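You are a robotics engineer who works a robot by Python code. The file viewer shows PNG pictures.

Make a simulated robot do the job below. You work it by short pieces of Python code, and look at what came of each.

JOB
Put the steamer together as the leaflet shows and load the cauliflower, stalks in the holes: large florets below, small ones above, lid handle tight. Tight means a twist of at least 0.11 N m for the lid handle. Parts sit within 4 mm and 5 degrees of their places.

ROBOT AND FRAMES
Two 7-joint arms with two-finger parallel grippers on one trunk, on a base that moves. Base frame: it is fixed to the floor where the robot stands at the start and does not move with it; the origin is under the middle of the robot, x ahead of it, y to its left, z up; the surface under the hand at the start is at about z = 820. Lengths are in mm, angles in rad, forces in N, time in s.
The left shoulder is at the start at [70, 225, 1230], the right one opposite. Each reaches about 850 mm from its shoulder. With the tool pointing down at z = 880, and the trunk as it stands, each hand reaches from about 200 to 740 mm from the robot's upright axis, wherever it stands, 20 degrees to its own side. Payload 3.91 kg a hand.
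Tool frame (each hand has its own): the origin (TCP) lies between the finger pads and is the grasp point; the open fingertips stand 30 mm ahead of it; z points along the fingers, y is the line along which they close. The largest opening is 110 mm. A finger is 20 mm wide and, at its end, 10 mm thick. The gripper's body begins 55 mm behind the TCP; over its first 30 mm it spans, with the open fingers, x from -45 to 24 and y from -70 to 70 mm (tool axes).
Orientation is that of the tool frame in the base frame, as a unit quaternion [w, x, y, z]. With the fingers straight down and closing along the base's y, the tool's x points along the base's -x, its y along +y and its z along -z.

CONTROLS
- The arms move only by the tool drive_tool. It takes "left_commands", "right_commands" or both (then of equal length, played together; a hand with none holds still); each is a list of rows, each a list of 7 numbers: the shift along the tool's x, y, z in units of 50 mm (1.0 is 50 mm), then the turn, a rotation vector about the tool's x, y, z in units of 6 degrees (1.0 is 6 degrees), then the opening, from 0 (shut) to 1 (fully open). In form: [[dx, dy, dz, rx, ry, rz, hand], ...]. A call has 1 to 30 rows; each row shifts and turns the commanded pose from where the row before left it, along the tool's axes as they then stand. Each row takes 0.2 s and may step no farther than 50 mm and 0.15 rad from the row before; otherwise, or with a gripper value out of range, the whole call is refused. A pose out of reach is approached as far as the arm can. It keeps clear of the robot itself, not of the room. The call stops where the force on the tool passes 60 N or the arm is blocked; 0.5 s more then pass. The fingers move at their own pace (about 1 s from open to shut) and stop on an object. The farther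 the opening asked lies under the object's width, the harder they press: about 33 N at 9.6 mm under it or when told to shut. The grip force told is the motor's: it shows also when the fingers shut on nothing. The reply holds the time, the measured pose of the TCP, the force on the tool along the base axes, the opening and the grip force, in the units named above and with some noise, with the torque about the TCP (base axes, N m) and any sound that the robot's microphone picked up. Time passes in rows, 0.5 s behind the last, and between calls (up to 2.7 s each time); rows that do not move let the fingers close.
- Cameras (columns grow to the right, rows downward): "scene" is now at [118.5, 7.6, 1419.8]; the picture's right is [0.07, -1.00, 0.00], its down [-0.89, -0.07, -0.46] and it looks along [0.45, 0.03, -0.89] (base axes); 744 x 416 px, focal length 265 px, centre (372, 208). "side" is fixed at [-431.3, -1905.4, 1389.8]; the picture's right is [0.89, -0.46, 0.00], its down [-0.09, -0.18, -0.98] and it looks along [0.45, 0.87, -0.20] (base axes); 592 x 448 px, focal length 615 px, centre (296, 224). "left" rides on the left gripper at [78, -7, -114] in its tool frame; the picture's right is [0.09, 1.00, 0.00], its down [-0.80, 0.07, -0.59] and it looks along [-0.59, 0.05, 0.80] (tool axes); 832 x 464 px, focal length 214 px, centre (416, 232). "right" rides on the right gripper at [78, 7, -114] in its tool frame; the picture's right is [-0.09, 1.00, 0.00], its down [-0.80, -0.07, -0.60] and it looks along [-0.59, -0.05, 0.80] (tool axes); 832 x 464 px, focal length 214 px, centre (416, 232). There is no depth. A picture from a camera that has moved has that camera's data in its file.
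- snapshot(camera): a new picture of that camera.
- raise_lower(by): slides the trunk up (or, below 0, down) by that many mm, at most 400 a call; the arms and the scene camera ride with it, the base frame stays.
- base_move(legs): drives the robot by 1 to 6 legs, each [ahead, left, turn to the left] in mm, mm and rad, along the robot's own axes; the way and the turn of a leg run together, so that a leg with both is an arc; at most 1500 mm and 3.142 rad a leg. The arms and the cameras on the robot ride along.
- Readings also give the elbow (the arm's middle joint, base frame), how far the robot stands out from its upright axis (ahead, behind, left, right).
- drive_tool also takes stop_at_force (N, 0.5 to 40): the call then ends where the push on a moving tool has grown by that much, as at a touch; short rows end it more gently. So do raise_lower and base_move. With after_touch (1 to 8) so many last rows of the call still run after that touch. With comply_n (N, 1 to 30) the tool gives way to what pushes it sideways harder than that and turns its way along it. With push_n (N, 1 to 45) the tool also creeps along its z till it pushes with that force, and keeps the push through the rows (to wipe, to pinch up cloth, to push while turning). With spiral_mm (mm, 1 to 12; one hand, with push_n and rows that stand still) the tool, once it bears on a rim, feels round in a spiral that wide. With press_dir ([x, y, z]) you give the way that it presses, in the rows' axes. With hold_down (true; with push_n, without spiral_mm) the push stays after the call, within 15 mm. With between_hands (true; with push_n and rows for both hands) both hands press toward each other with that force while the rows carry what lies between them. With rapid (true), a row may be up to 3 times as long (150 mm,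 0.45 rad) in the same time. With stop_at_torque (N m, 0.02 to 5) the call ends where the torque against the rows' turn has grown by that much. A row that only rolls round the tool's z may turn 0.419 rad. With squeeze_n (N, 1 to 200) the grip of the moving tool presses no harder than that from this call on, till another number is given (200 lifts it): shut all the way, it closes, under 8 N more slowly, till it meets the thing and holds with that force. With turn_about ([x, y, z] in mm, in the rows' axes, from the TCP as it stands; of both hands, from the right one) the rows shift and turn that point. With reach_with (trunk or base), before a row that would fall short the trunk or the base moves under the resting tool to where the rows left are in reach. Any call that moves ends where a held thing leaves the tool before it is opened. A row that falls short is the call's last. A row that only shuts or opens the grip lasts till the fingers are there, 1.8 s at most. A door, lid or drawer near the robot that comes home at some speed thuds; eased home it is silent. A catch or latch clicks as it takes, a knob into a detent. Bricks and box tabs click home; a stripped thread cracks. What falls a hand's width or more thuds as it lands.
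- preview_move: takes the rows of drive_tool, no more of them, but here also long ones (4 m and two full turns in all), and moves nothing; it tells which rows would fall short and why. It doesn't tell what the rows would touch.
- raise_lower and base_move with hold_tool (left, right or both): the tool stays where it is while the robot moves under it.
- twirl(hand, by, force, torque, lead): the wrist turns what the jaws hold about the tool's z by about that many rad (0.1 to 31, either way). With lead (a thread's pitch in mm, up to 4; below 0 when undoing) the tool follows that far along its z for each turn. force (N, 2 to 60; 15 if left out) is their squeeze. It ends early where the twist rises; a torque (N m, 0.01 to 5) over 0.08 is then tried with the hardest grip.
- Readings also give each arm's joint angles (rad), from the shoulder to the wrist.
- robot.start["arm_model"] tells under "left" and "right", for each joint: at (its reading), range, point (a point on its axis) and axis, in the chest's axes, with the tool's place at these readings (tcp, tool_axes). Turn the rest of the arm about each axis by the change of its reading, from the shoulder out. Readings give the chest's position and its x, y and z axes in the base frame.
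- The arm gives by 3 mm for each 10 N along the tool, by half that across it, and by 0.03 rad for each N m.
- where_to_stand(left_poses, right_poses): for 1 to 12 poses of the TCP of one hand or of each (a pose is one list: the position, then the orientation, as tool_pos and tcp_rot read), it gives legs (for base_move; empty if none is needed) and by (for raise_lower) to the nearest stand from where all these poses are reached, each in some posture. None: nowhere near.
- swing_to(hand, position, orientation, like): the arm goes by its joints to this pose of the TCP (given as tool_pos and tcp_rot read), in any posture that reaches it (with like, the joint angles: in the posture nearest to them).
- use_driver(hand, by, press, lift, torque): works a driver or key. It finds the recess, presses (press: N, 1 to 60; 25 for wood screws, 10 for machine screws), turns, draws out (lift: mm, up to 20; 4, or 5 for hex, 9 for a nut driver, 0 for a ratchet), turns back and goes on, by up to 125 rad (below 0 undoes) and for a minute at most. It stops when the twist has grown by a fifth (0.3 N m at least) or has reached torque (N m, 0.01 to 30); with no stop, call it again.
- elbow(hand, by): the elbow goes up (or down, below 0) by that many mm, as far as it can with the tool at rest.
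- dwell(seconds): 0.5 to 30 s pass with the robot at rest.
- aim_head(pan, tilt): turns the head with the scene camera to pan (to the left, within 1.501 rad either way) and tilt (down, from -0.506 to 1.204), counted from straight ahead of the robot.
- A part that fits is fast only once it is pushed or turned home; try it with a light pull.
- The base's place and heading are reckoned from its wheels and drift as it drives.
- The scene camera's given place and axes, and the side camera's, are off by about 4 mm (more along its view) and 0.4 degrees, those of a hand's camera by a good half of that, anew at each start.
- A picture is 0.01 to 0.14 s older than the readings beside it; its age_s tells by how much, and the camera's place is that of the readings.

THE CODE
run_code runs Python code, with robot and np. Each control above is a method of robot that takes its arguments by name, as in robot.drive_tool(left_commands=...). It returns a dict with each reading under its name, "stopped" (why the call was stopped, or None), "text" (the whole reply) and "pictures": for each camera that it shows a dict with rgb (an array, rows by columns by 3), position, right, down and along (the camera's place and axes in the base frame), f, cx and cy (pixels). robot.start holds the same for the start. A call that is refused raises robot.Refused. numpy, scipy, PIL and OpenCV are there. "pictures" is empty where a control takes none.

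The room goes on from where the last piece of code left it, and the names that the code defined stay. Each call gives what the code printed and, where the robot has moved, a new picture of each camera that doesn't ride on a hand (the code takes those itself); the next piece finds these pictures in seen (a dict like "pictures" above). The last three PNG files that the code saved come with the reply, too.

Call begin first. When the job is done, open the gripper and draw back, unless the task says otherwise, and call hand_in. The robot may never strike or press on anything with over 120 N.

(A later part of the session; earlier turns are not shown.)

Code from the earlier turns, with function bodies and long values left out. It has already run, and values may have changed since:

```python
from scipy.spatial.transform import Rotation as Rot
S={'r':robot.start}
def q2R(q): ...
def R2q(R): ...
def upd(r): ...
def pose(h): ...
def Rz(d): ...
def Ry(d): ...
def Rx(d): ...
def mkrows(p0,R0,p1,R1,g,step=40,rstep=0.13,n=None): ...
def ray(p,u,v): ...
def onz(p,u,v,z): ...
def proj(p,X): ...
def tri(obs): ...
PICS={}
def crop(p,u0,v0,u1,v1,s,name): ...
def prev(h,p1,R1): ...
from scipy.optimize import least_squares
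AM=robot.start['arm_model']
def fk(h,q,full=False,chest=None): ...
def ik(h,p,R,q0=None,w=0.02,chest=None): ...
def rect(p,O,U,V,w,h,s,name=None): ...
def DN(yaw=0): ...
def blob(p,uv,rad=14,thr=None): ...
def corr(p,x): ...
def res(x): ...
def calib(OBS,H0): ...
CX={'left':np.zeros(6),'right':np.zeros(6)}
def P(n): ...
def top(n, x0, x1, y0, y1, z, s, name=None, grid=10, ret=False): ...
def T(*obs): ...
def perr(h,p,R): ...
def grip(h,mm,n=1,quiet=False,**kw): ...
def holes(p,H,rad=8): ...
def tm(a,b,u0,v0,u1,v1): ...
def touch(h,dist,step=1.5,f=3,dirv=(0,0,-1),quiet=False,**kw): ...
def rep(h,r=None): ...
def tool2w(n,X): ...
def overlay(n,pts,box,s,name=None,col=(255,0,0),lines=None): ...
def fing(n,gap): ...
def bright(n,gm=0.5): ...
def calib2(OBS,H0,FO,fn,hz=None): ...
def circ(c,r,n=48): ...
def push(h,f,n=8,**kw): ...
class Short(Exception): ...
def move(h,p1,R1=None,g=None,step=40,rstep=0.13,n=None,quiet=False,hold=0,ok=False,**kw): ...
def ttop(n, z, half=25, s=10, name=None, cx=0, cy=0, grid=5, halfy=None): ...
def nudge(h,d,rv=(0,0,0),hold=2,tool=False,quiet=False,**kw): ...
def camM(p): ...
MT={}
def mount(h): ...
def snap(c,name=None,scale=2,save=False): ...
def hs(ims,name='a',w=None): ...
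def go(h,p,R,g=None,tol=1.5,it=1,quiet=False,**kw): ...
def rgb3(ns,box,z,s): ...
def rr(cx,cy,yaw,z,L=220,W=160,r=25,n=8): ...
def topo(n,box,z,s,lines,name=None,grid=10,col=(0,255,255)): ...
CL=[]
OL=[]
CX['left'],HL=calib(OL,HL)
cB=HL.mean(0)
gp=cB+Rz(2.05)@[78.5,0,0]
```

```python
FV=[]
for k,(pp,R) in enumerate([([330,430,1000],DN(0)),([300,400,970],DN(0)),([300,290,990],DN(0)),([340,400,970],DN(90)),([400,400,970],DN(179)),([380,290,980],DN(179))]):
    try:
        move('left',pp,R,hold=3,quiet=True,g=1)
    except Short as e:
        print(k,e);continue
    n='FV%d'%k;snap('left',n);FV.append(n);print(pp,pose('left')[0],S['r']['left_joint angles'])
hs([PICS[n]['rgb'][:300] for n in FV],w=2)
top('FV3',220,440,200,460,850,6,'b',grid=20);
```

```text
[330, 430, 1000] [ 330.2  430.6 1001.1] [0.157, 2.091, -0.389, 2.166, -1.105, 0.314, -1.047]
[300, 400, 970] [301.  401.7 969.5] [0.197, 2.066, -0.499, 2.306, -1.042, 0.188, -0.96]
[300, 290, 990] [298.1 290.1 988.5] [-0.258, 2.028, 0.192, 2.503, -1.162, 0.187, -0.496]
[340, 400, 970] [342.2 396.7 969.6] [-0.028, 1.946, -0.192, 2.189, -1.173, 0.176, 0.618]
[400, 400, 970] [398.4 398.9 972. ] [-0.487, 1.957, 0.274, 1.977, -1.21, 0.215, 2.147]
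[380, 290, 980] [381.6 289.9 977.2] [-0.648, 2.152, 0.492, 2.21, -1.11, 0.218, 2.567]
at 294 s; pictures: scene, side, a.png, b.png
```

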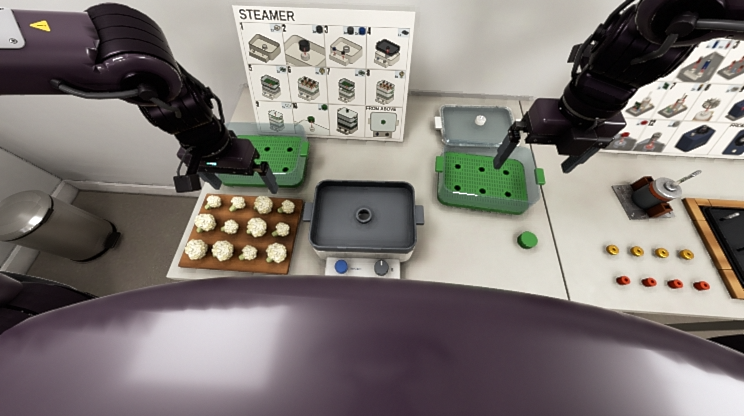

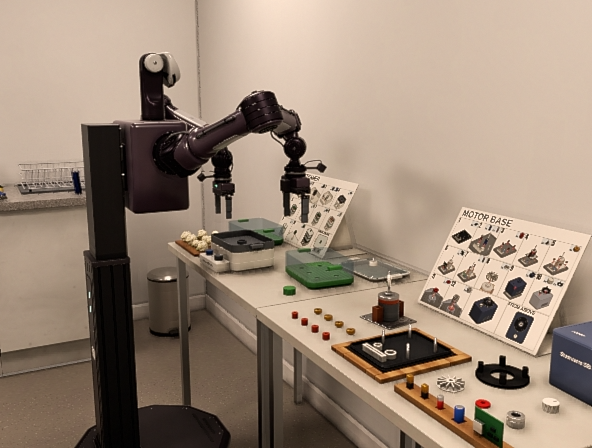

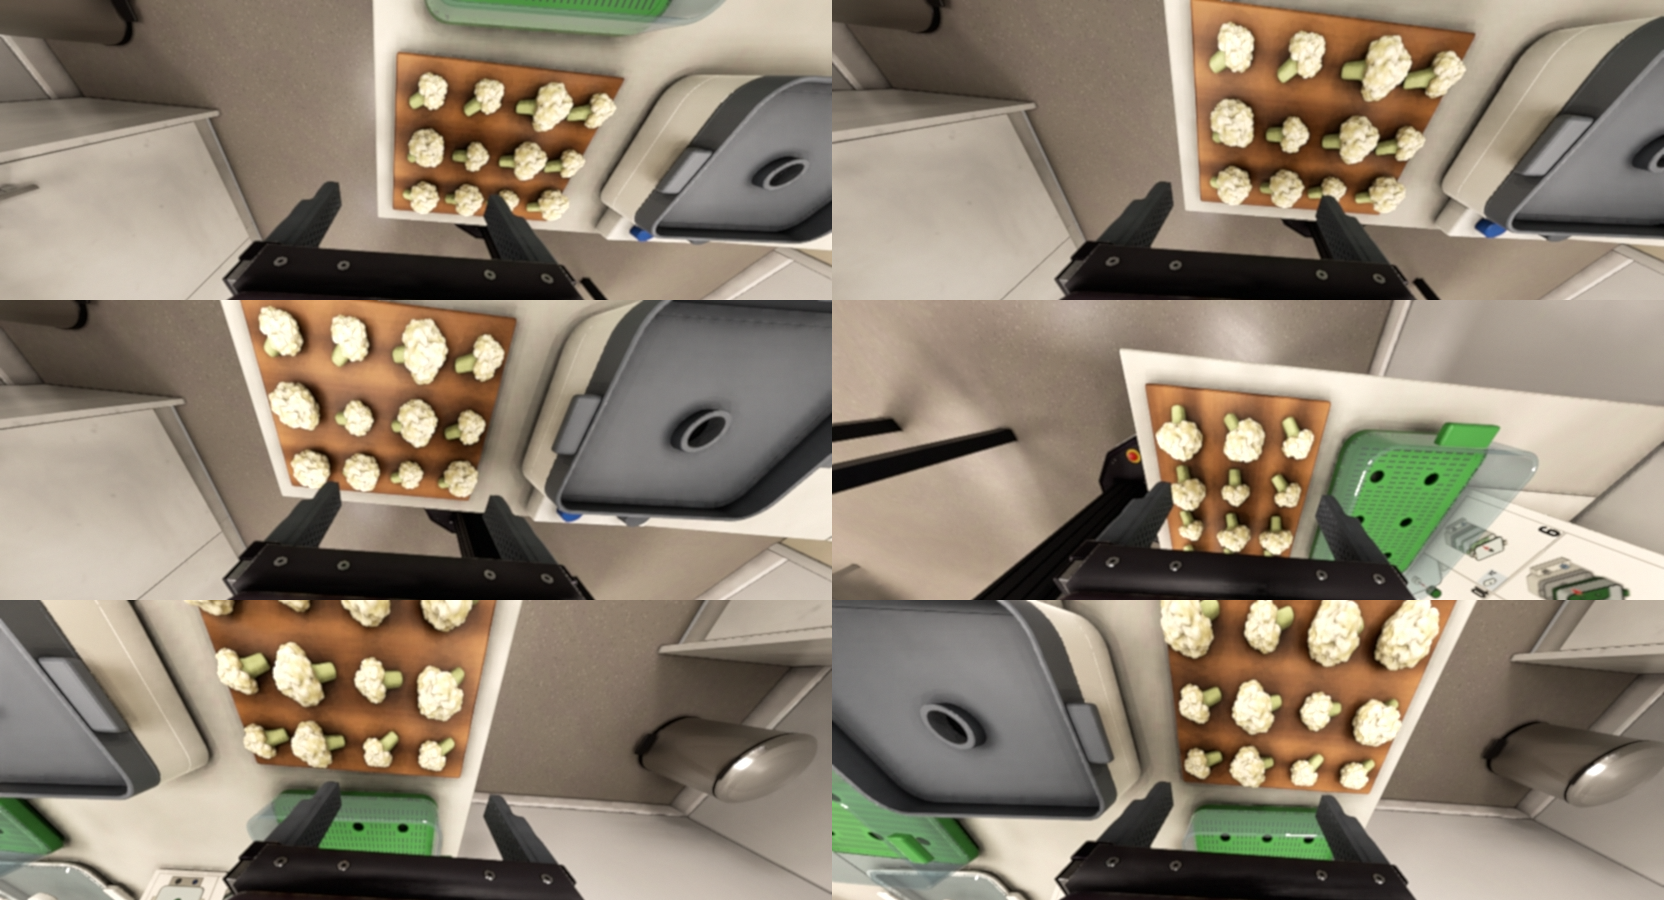

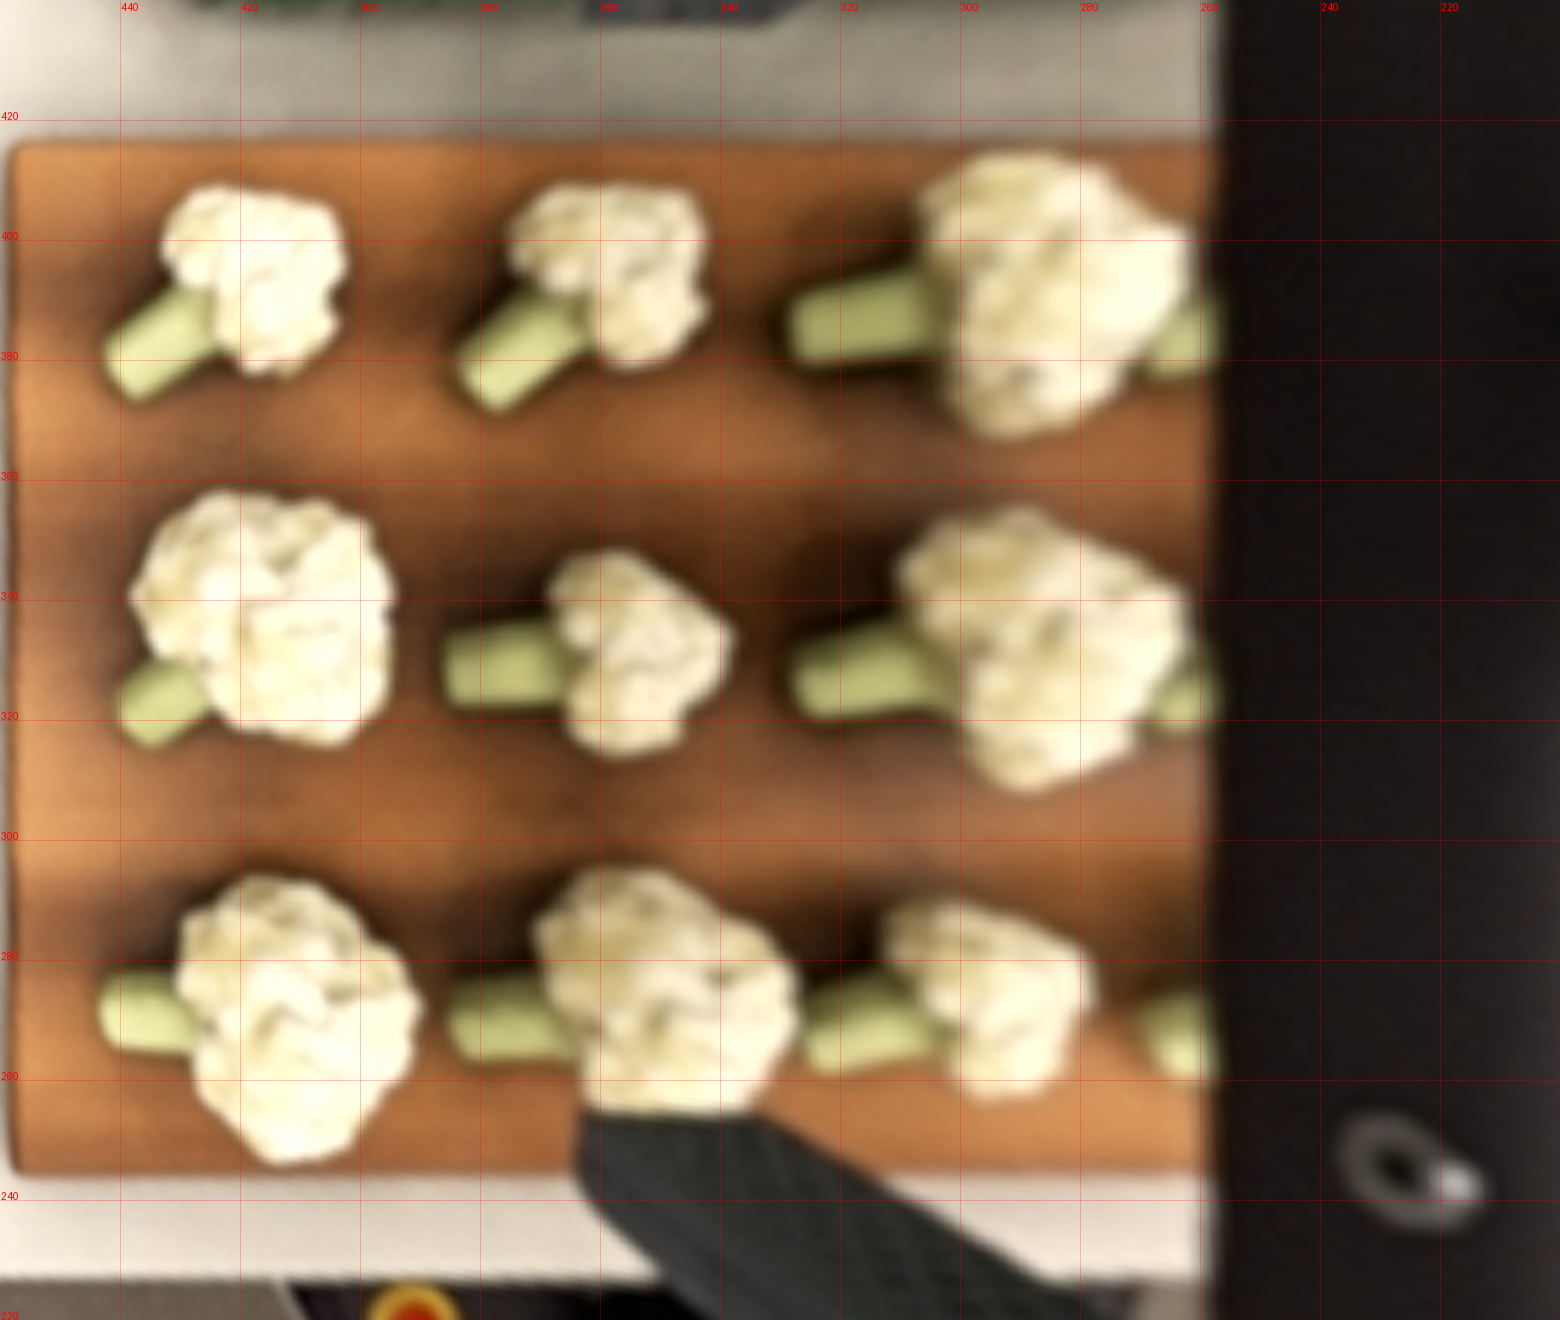

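```python
def ikm(h,p,R,q0,chest=None,m=0.0):
    rg=np.array(AM[h]['range'])+[m,-m];q0=np.clip(q0,rg[:,0]+1e-3,rg[:,1]-1e-3);mid=rg.mean(1);hw=(rg[:,1]-rg[:,0])/2
    def f(q):
        pp,RR=fk(h,q,chest=chest); return np.r_[(pp-p)/100,Rot.from_matrix(R.T@RR).as_rotvec(),0.01*((q-mid)/hw)**8]
    s=least_squares(f,q0,bounds=(rg[:,0],rg[:,1]),max_nfev=60)
    e=f(s.x);mg=np.minimum(s.x-rg[:,0],rg[:,1]-s.x)
    return s.x,np.linalg.norm(e[:3])*100,np.linalg.norm(e[3:6]),mg.min(),int(mg.argmin())+1
QA=np.array([-0.4,2.1,0.3,2.0,-1.1,0.3,0.]);QB=np.array([1.9,0.3,-2.0,1.8,-1.1,0.3,0.])
def chk(h,p,R,dz=0,dy=0,dx=0):
    ch=np.array([4+dx,2+dy,1239+dz]);out=[]
    for nm,q0 in(('A',QA),('B',QB)):
        q,e,a,m,j=ikm(h,np.array(p,float),R,q0,ch);out.append('%s e%.0f a%.2f m%.2f j%d q2=%.2f q7=%.1f'%(nm,e,a,m,j,q[1],q[6]))
    return ' | '.join(out)
for dz in(-60,0,80):
    print('dz',dz)
    for nm,p,y in[('far pick',[610,331,885],-88),('far place',[436,47,975],-88),('near pick',[453,325,885],92),('near place',[280,41,975],92),('left pick',[528-38,435,885],0),('left place',[354-38,151,975],0)]:
        print('  ',nm,chk('left',p,DN(y),dz))
```

```text
dz -60
   far pick A e4 a0.10 m0.00 j1 q2=2.57 q7=-2.4 | B e0 a0.00 m0.26 j5 q2=0.55 q7=-2.6
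   far place A e8 a0.21 m0.00 j1 q2=2.57 q7=-1.7 | B e0 a0.00 m0.34 j5 q2=0.31 q7=-1.6
   near pick A e0 a0.00 m0.26 j2 q2=2.30 q7=0.9 | B e0 a0.00 m0.20 j5 q2=1.05 q7=0.8
   near place A e6 a0.15 m0.00 j1 q2=2.57 q7=1.9 | B e0 a0.00 m0.15 j4 q2=0.36 q7=2.0
   left pick A e0 a0.00 m0.28 j2 q2=2.29 q7=-1.0 | B e0 a0.00 m0.18 j5 q2=1.09 q7=-1.2
   left place A e0 a0.00 m0.07 j4 q2=2.38 q7=0.0 | B e0 a0.00 m0.07 j4 q2=0.77 q7=0.0
dz 0
   far pick A e14 a0.21 m0.00 j1 q2=2.57 q7=-2.2 | B e0 a0.00 m0.34 j5 q2=0.53 q7=-2.6
   far place A e12 a0.26 m0.00 j1 q2=2.57 q7=-1.7 | B e0 a0.00 m0.34 j5 q2=0.31 q7=-1.6
   near pick A e0 a0.00 m0.16 j1 q2=2.38 q7=0.9 | B e0 a0.00 m0.27 j5 q2=1.05 q7=0.7
   near place A e10 a0.21 m0.00 j1 q2=2.57 q7=1.9 | B e0 a0.00 m0.18 j4 q2=0.30 q7=2.0
   left pick A e0 a0.00 m0.14 j1 q2=2.36 q7=-0.9 | B e0 a0.00 m0.26 j5 q2=1.09 q7=-1.2
   left place A e0 a0.00 m0.10 j4 q2=2.44 q7=0.0 | B e0 a0.00 m0.11 j4 q2=0.76 q7=0.0
dz 80
   far pick A e58 a0.35 m0.00 j1 q2=2.57 q7=-2.1 | B e0 a0.00 m0.34 j7 q2=0.43 q7=-2.7
   far place A e30 a0.39 m0.00 j1 q2=2.57 q7=-1.7 | B e0 a0.00 m0.34 j5 q2=0.30 q7=-1.7
   near pick A e5 a0.05 m0.00 j1 q2=2.57 q7=1.1 | B e0 a0.00 m0.36 j5 q2=1.00 q7=0.6
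   near place A e24 a0.35 m0.00 j1 q2=2.57 q7=1.6 | B e0 a0.00 m0.30 j4 q2=0.26 q7=1.9
   left pick A e11 a0.09 m0.00 j1 q2=2.54 q7=-0.6 | B e0 a0.00 m0.37 j5 q2=1.02 q7=-1.3
   left place A e0 a0.00 m0.00 j1 q2=2.55 q7=-0.0 | B e0 a0.00 m0.23 j4 q2=0.74 q7=-0.1
at 294 s; pictures: none, as the robot has not moved
```

```python
move('left',[400,420,1080],DN(120),quiet=True)
move('left',[330,520,1080],DN(20),quiet=True,hold=2)
qa=np.array(S['r']['left_joint angles']);print(qa)
tp=np.array([380,480,1050.]);qb,e,a,m,j=ikm('left',tp,DN(0),np.array([1.5,1.2,-1.9,2.0,-1.2,-0.3,-1.2]));print(qb,e,a,m,j)
for t in np.linspace(0,1,9):
    p,R,pts=fk('left',qa+(qb-qa)*t,True);print(p.round(),R[:,2].round(2),pts[3].round())
```

```text
[ 0.206  2.33  -0.504  1.941 -1.061  0.609 -0.969]
[-0.062  2.207 -0.214  1.885 -1.089  0.517 -1.178] 0.0002203551123251788 7.489817213671768e-06 0.3586493322751454 2
[ 324.  517. 1082.] [ 0. -0. -1.] [  47.  446. 1436.]
[ 332.  513. 1079.] [ 0. -0. -1.] [  54.  449. 1433.]
[ 340.  508. 1075.] [ 0.  0. -1.] [  62.  452. 1431.]
[ 347.  504. 1071.] [-0.  0. -1.] [  69.  454. 1428.]
[ 354.  499. 1067.] [-0.    0.01 -1.  ] [  76.  457. 1425.]
[ 361.  495. 1063.] [-0.    0.01 -1.  ] [  82.  459. 1422.]
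[ 368.  490. 1059.] [-0.  0. -1.] [  89.  461. 1418.]
[ 374.  485. 1054.] [-0.  0. -1.] [  95.  464. 1414.]
[ 380.  480. 1050.] [ 0. -0. -1.] [ 101.  466. 1410.]
at 300 s; pictures: scene, side
```

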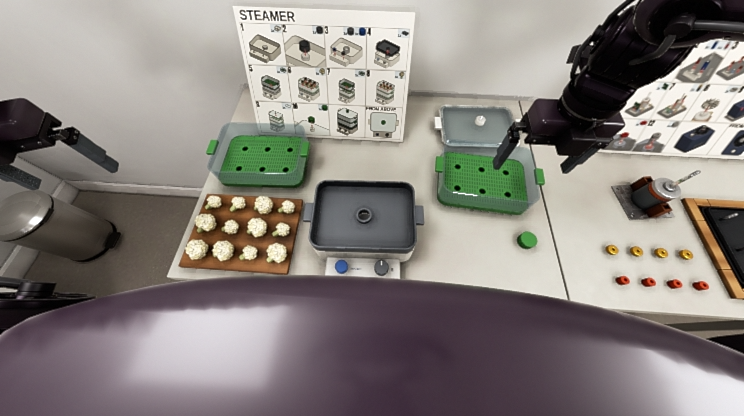

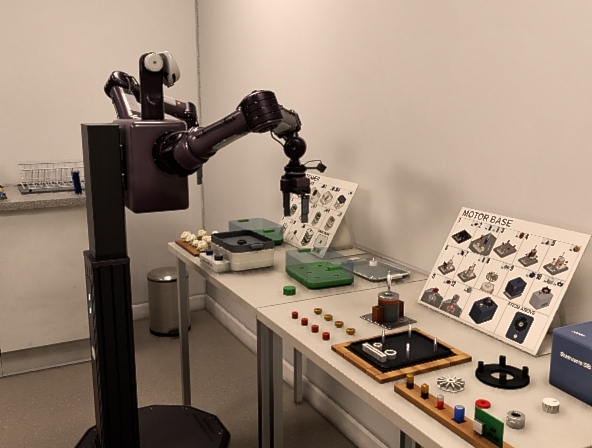

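```python
upd(robot.raise_lower(by=90))
move('left',[370,420,1060],DN(0),quiet=True,hold=2)
qa=np.array(S['r']['left_joint angles']);print(qa)
tp=np.array([400,360,1040.]);qb,e,a,m,j=ikm('left',tp,DN(0),np.array([1.6,1.0,-2.1,2.0,-1.1,-0.2,-0.9]));print(qb,e,a,m,j)
for t in np.linspace(0,1,9):
    p,R,pts=fk('left',qa+(qb-qa)*t,True);print(p.round(),R[:,2].round(2),pts[3].round())
```

```text
[-0.218  2.15  -0.164  2.07  -0.937  0.3   -0.949]
[ 2.124  1.286 -2.278  1.985 -1.353  0.068 -0.918] 0.005326929492767981 7.661604665813322e-05 0.1128766931098979 5
[ 368.  418. 1062.] [ 0.01  0.01 -1.  ] [ 124.  475. 1477.]
[ 349.  448. 1061.] [ 0.05 -0.03 -1.  ] [  79.  493. 1454.]
[ 336.  450. 1045.] [ 0.08 -0.11 -0.99] [  51.  507. 1418.]
[ 335.  430. 1025.] [ 0.08 -0.19 -0.98] [  43.  517. 1378.]
[ 343.  397. 1009.] [ 0.07 -0.25 -0.96] [  54.  522. 1344.]
[ 357.  365. 1003.] [ 0.04 -0.28 -0.96] [  79.  523. 1323.]
[ 371.  343. 1005.] [ 0.01 -0.25 -0.97] [ 110.  520. 1319.]
[ 386.  340. 1017.] [-0.01 -0.15 -0.99] [ 141.  514. 1334.]
[ 400.  360. 1040.] [ 0. -0. -1.] [ 161.  506. 1365.]
at 304 s; pictures: scene, side
```

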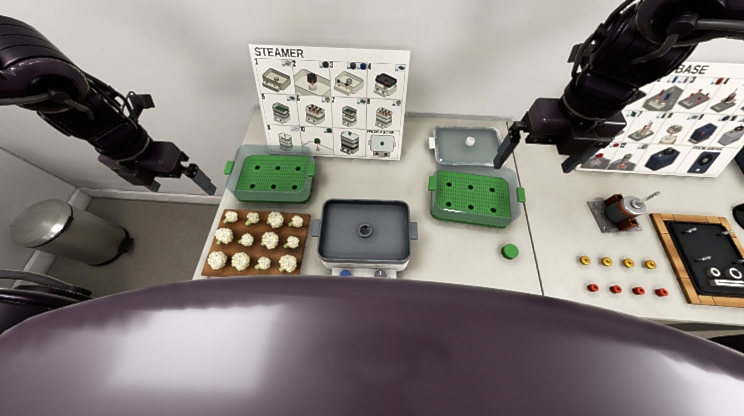

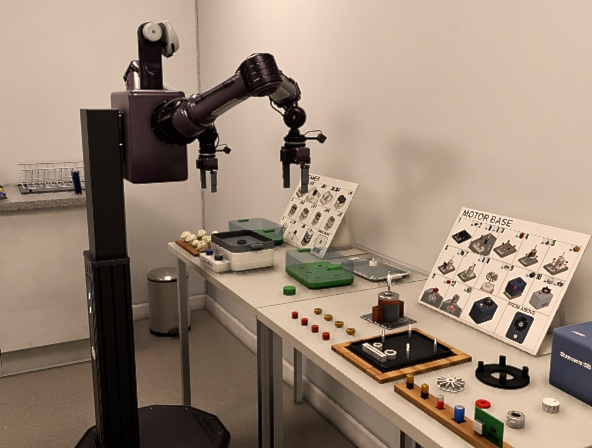

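```python
r=upd(robot.swing_to(hand='left',position=[400.,360.,1040.],orientation=R2q(DN(0)),like=[float(x) for x in qb]));rep('left');print(S['r']['left_joint angles'])
upd(robot.raise_lower(by=-50))
move('left',[560,330,980],DN(-88),g=30/110,quiet=True)
go('left',[gp[0],gp[1],945],DN(-87.95));snap('left','M1',save=True);print(S['r']['left_joint angles'])
ttop('M1',PICS['M1']['tool'][0][2]-896,90,6,'a',halfy=70,cx=50,grid=10);
```

```text
L t 309.4 p [ 400.6  360.2 1039.7] z [-0.004 -0.002 -1.   ] yaw 0.0 F [0.1, 0.2, -0.5] T [-0.01, -0.04, 0.03] gap 109.7 gf 0.0
[1.995, 1.314, -2.131, 1.993, -1.393, 0.035, -0.918]
L t 315.2 p [611.7 330.6 942.6] z [ 0.004  0.004 -1.   ] yaw -88.1 F [-0.21, 0.03, -0.03] T [-0.03, 0.05, -0.03] gap 29.6 gf 0.1
[1.758, 0.545, -2.279, 1.025, -1.107, 0.436, -2.58]
at 315 s; pictures: scene, side, M1.png, a.png
```

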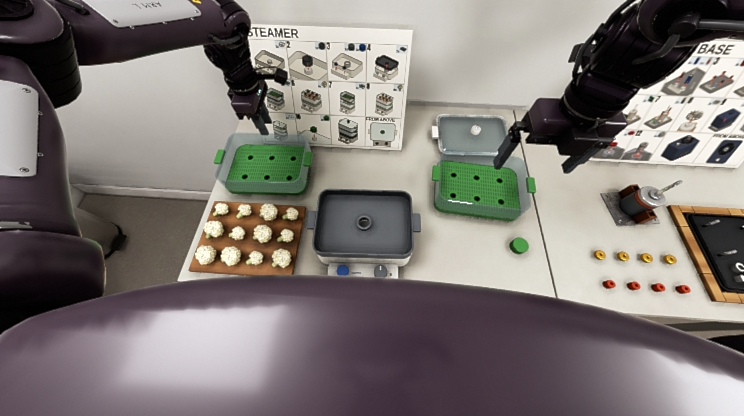

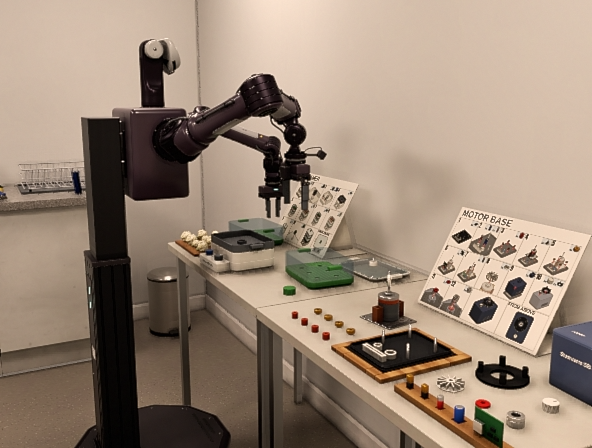

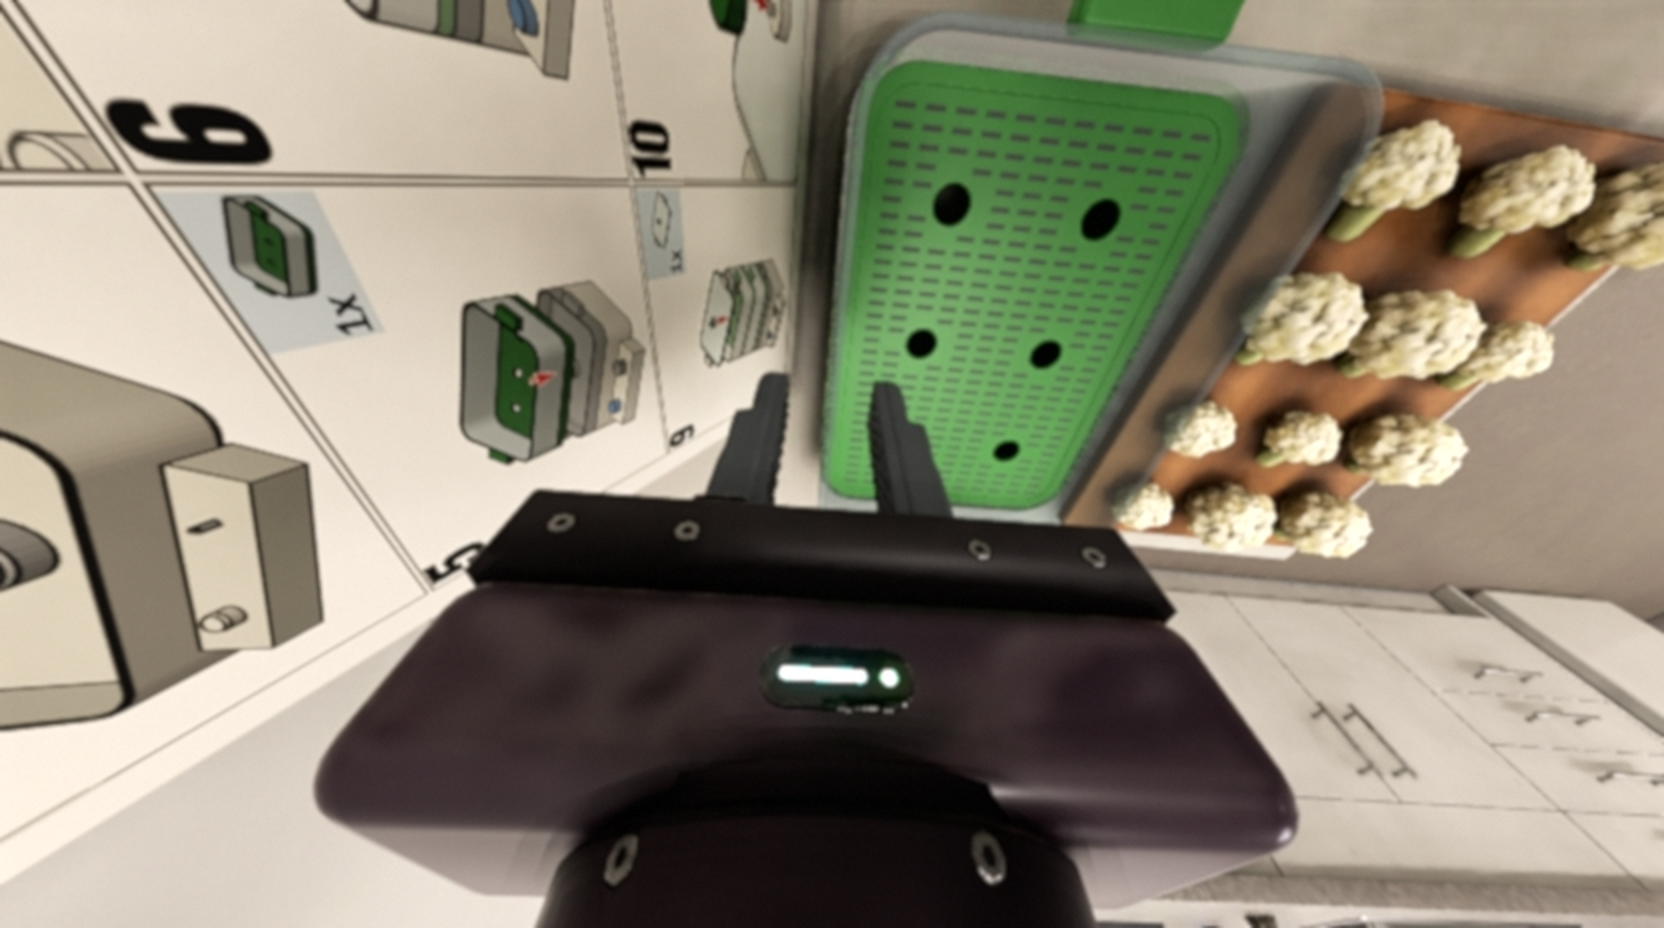

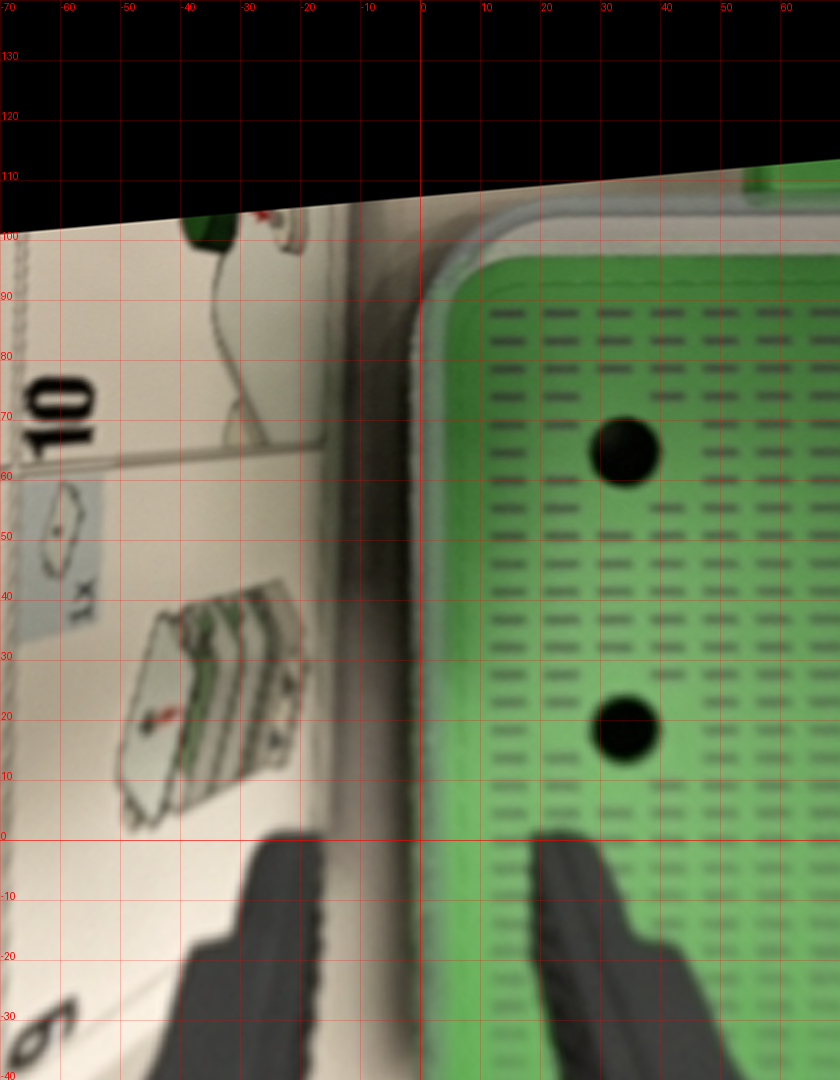

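```python
HP=np.array([[33,62,0],[33,0,0],[33,-62,0],[-33,62,0],[-33,0,0],[-33,-62,0.]])*[0.997,0.997,1]
def fitb(n,c,R,rad=9,idx=range(6),flat=False,verbose=True):
    p=P(n);obs=[]
    for j in idx:
        uv=proj(p,c+R@HP[j])
        if not(12<uv[0]<820 and 10<uv[1]<242): continue
        b=blob(p,uv,rad)
        if b is not None:
            X=c+R@HP[j];d=X-p['position'];dep=d@p['along'];ar=np.pi*8.4**2*p['f']**2*abs(d@R[:,2])/dep**3
            if 0.6<b[1]/ar<1.4: obs.append((j,b[0]))
    def f(x):
        RR=Rot.from_rotvec(x[3:]).as_matrix()@R
        return np.r_[np.concatenate([proj(p,c+x[:3]+RR@HP[j])-uv for j,uv in obs]),x[3:5]*(1000 if flat else 0.5),x[2]*(0.3 if flat else 0.001),x[5]*0.1]
    s=least_squares(f,np.zeros(6));c2=c+s.x[:3];R2=Rot.from_rotvec(s.x[3:]).as_matrix()@R
    if verbose: print('basket',n,[o[0] for o in obs],c2,'rpy',Rot.from_matrix(R2).as_euler('xyz',degrees=True),'res %.2f'%s.fun[:-4].std())
    return c2,R2
r=move('left',[gp[0],gp[1],886],DN(-87.95),step=8,stop_at_force=5)
grip('left',0,n=2)
snap('left','M2');c0,R0b=fitb('M2',cB,Rz(2.05))
t0,Rt0=PICS['M2']['tool']
p0,_=pose('left')
move('left',[p0[0],p0[1],912],DN(-87.95),step=5,hold=4)
snap('left','M3');t1,Rt1=PICS['M3']['tool']
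c1,R1b=fitb('M3',t1+Rt1@Rt0.T@(c0-t0),Rt1@Rt0.T@R0b)
print(Rt0.T@(c0-t0),Rt1.T@(c1-t1))
```

```text
L t 318.0 p [608.3 330.1 888.6] z [-0.003 -0.003 -1.   ] yaw -88.1 F [0.1, 0.5, -0.1] T [0.03, 0.0, -0.03] gap 29.6 gf 0.0
L t 318.9 p [609.4 330.2 886.4] z [-0.003 -0.003 -1.   ] yaw -88.1 F [-0.08, 0.28, 0.13] T [0.0, -0.04, 0.04] gap 3.7 gf 32.9
basket M2 [1, 2, 4, 5] [531.921 328.721 843.039] rpy [-0.279  0.074  1.963] res 0.02
L t 321.6 p [609.6 330.4 911.6] z [ 0.002 -0.004 -1.   ] yaw -87.6 F [0.03, -0.08, -2.07] T [-0.04, -0.15, -0.01] gap 3.7 gf 33.1
basket M3 [1, 2] [533.44  328.032 866.779] rpy [-0.144  0.046  2.354] res 0.00
[-0.748 77.985 44.474] [-0.791 77.917 44.478]
at 322 s; pictures: scene, side
```

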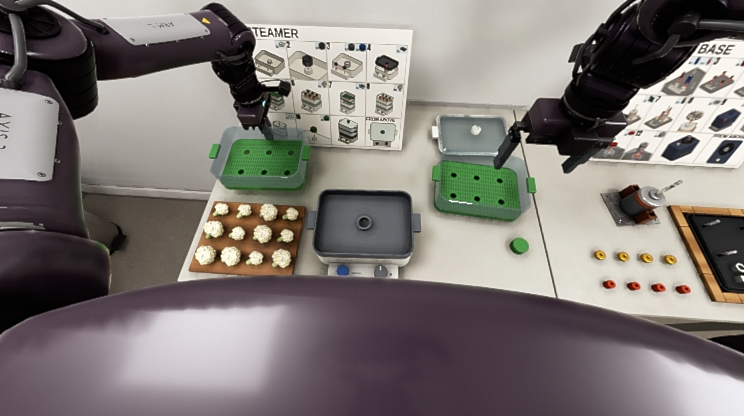

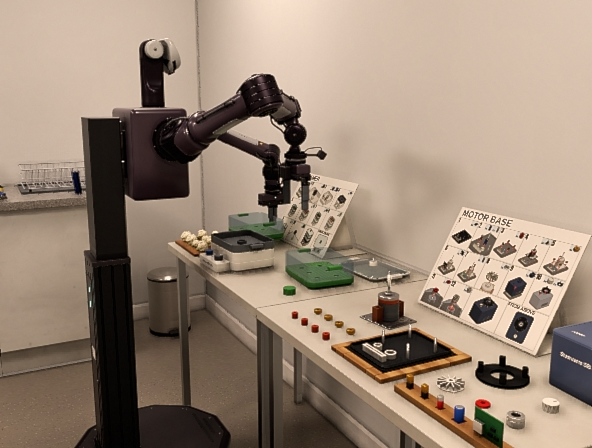

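```python
off=Rt0.T@(c0-t0);Rrel=Rt0.T@R0b
def tcp_for(c,yaw,off,Rrel):
    R=Rz(yaw)@Rrel.T;return np.array(c,float)-R@off,R
move('left',[600,330,1010],DN(-87.7),step=25,quiet=True)
move('left',[436,200,1010],DN(-87.7),step=25,quiet=True,hold=3)
snap('left','M4',save=True)
topo('M4',(260,460,-20,180),914.5,6,[rr(358,44,2.3,914.5,219,159)],'a');
```

```text
at 325 s; pictures: scene, side, M4.png, a.png
```

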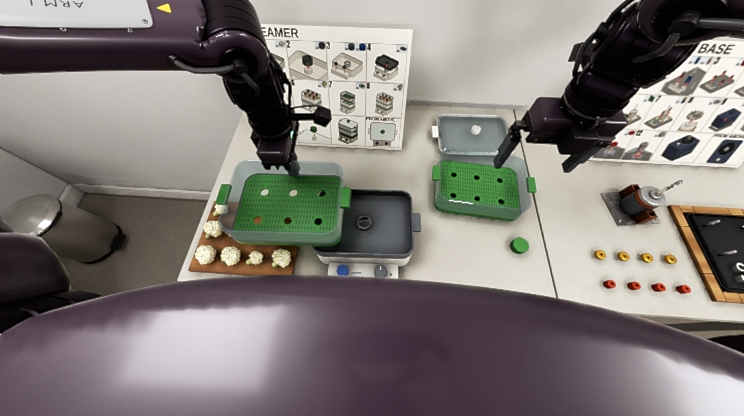

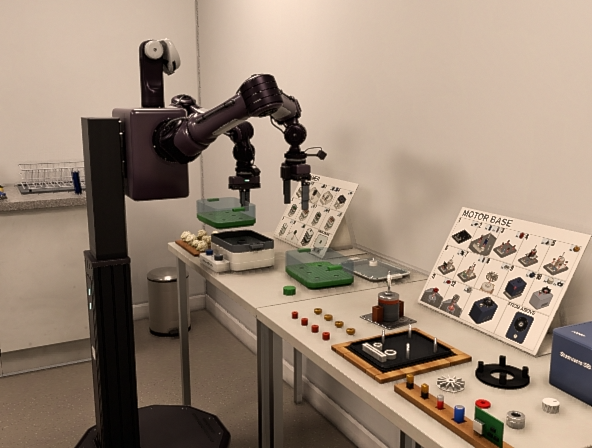

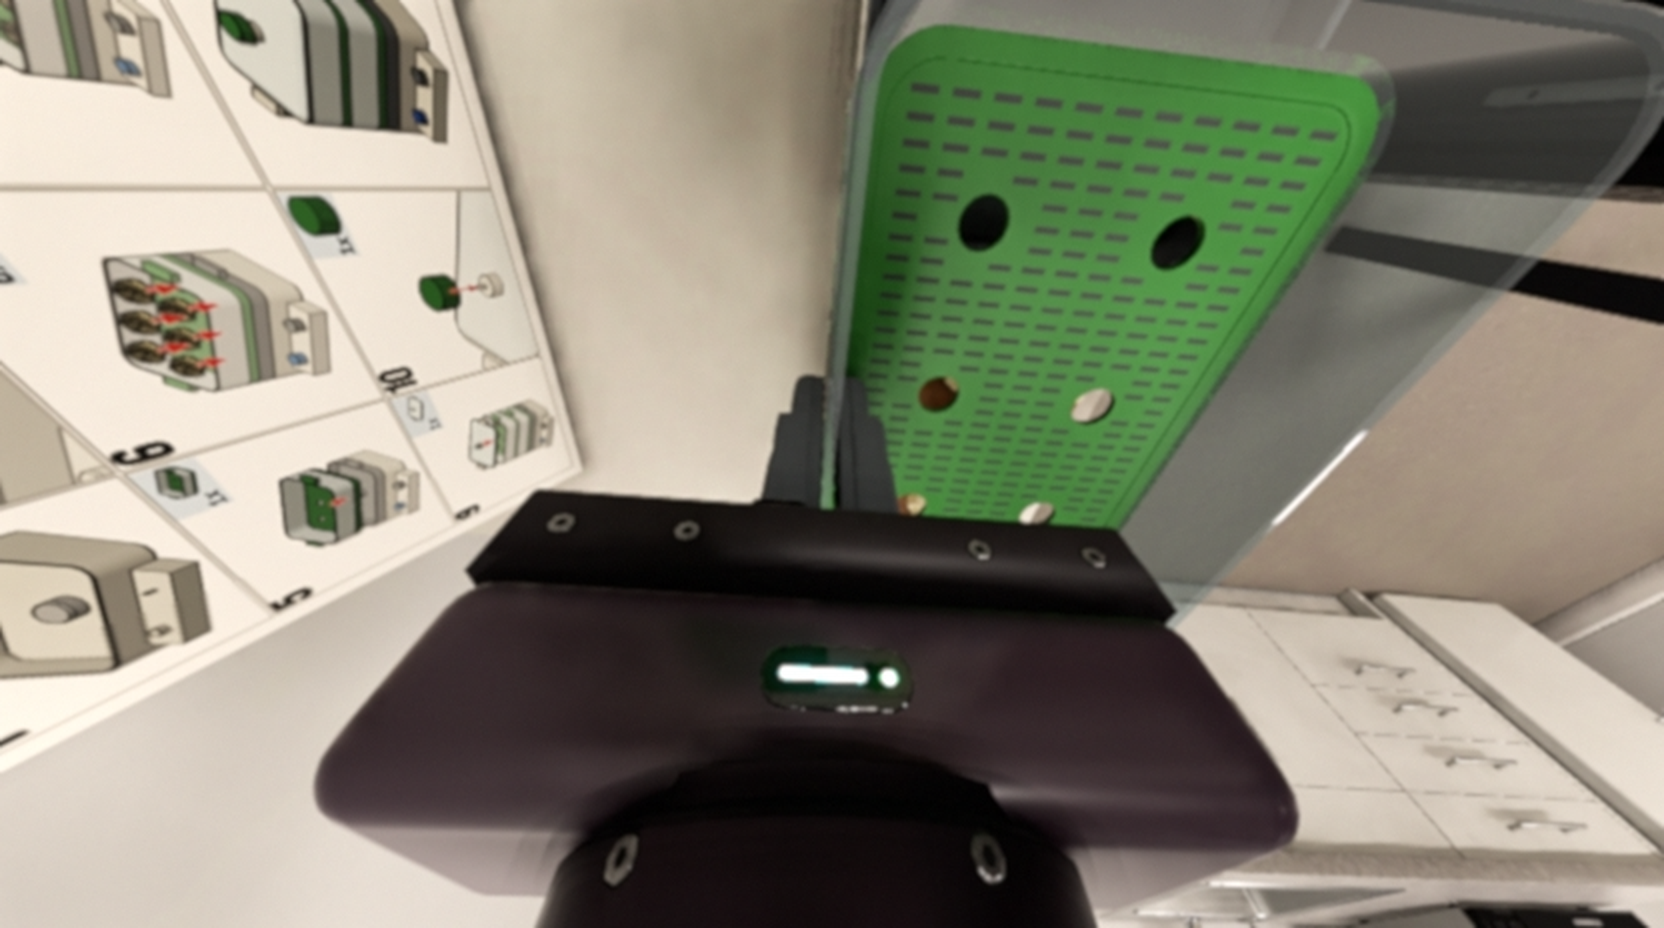

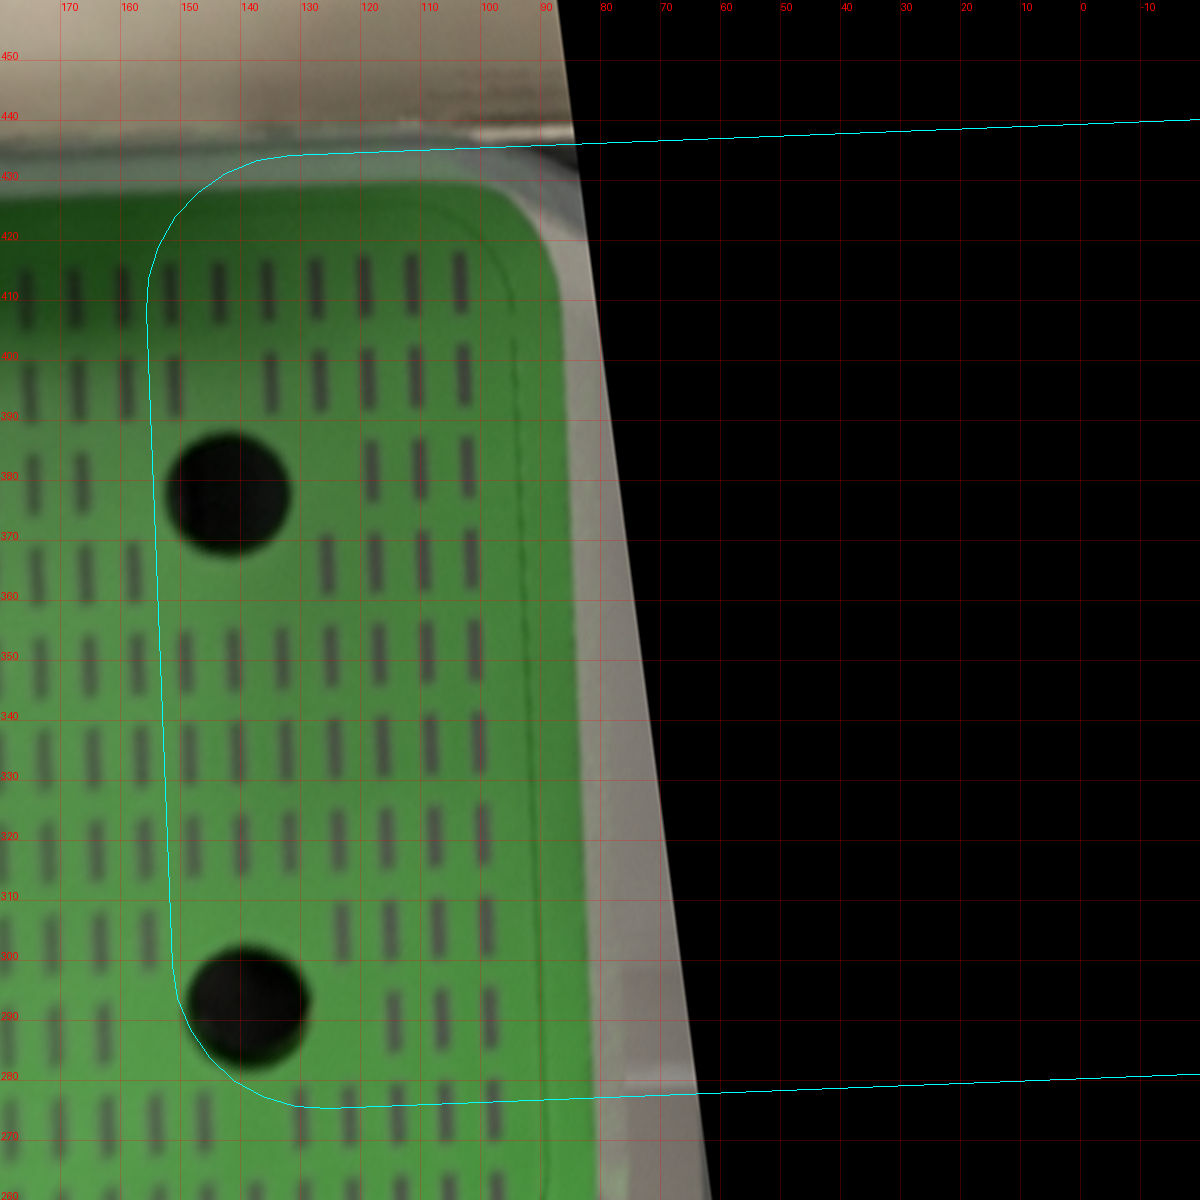

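```python
p,R=tcp_for([357.7,44,965],2.3,off,Rrel);print(p,R[:,2])
move('left',p,R,step=25,quiet=True)
go('left',p-[0,0,20],R,step=10)
print(snap('left','M5')['tool'][0])
touch('left',28,step=1,f=3)
snap('left','M6');t1,Rt1=PICS['M6']['tool'];fitb('M6',t1+Rt1@off,Rt1@Rrel);
```

```text
[ 435.556   46.185 1009.652] [ 0.002  0.    -1.   ]
L t 329.8 p [435.2  45.2 989.8] z [ 0.001  0.001 -1.   ] yaw -88.1 F [-0.18, 0.31, -1.8] T [0.01, -0.15, 0.02] gap 3.7 gf 32.9
[437.609  45.365 988.164]
L t 333.1 p [434.6  46.  976. ] z [-0.     0.003 -1.   ] yaw -88.1 F [-1.5, 0.1, -1.4] T [0.07, -0.05, -0.04] gap 3.7 gf 33.0
    >> stopped in row 14 (left hand): the force on the tool changed by as much as was asked; the commanded pose now lies on the row's line, as far along as the tool got
basket M6 [1, 2, 4, 5] [359.826  43.404 932.502] rpy [0.468 0.162 1.784] res 0.03
at 333 s; pictures: scene, side
```

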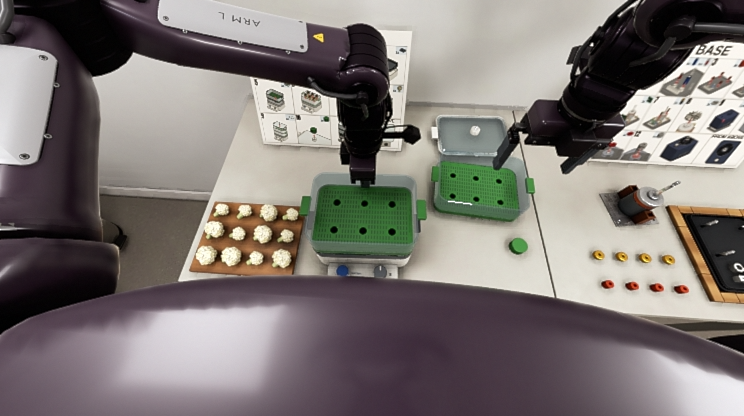

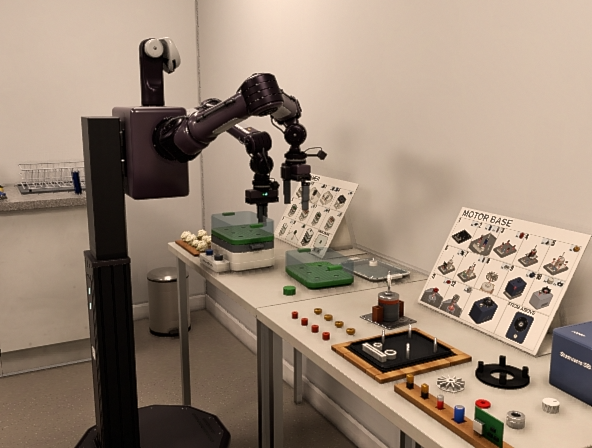

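```python
nudge('left',[-1.5,0.3,0.5],[0,0,0.4])
touch('left',10,step=0.7,f=3.5)
push('left',4,n=6)
snap('left','M6');t1,Rt1=PICS['M6']['tool'];fitb('M6',t1+Rt1@off,Rt1@Rrel);
```

```text
L t 333.8 p [434.9  47.9 977.2] z [ 0.003  0.003 -1.   ] yaw -87.6 F [-0.54, 0.04, -2.01] T [0.03, -0.22, -0.02] gap 3.7 gf 32.9
L t 336.6 p [435.6  46.8 971.9] z [ 0.    -0.003 -1.   ] yaw -87.7 F [0.5, -0.1, -1.8] T [-0.07, -0.04, -0.06] gap 3.7 gf 33.5
    >> stopped in row 11 (left hand): the force on the tool changed by as much as was asked; the commanded pose now lies on the row's line, as far along as the tool got
L t 337.9 p [435.4  46.9 971.9] z [ 0.002 -0.004 -1.   ] yaw -87.4 F [-1.32, 0.55, 0.99] T [0.47, 0.04, -0.14] gap 3.7 gf 33.0
basket M6 [1, 2, 4, 5] [358.273  44.32  929.128] rpy [-0.048  0.25   2.295] res 0.02
at 338 s; pictures: scene, side
```

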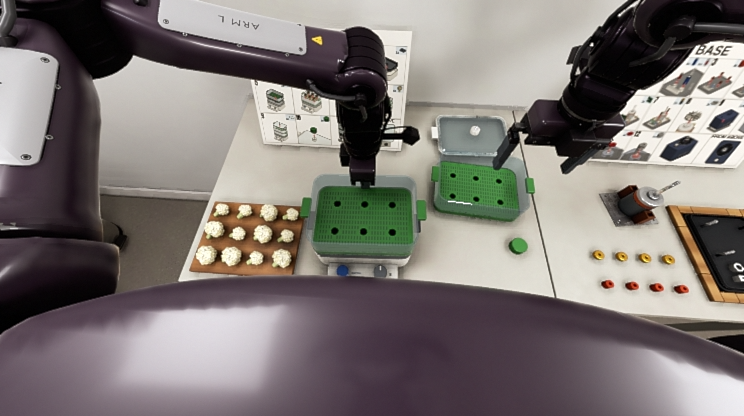

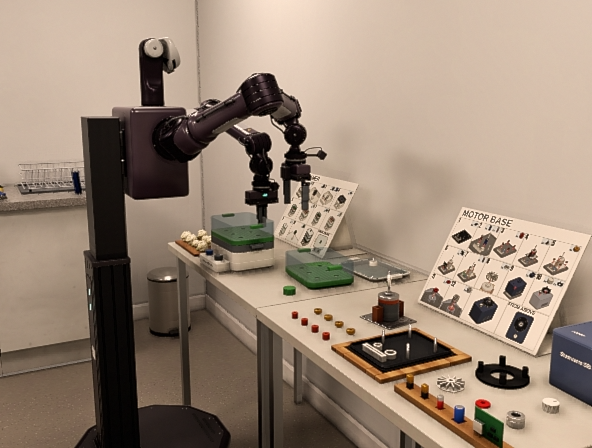

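```python
grip('left',30,n=2)
p0,R0=pose('left')
move('left',[p0[0],p0[1],1040],R0,step=20,quiet=True)
move('left',[370,100,1050],DN(-20),quiet=True,hold=3,g=1)
snap('left','M7');cS,RS=fitb('M7',np.array([358.3,44.3,929.1]),Rz(2.3))
move('left',[420,330,1000],DN(0),quiet=True,hold=3)
snap('left','M8',save=True)
move('right',[450,-200,1000],DN(0),quiet=True,hold=3)
snap('right','M9',save=True)
```

```text
L t 339.3 p [435.7  46.7 971.7] z [ 0.    -0.003 -1.   ] yaw -87.4 F [-0.49, 0.15, -0.57] T [0.01, -0.02, 0.02] gap 29.6 gf 0.0
basket M7 [0, 1, 2, 3, 4, 5] [359.407  43.941 927.848] rpy [-0.012 -0.189  2.224] res 0.03
at 348 s; pictures: scene, side, M8.png, M9.png
```

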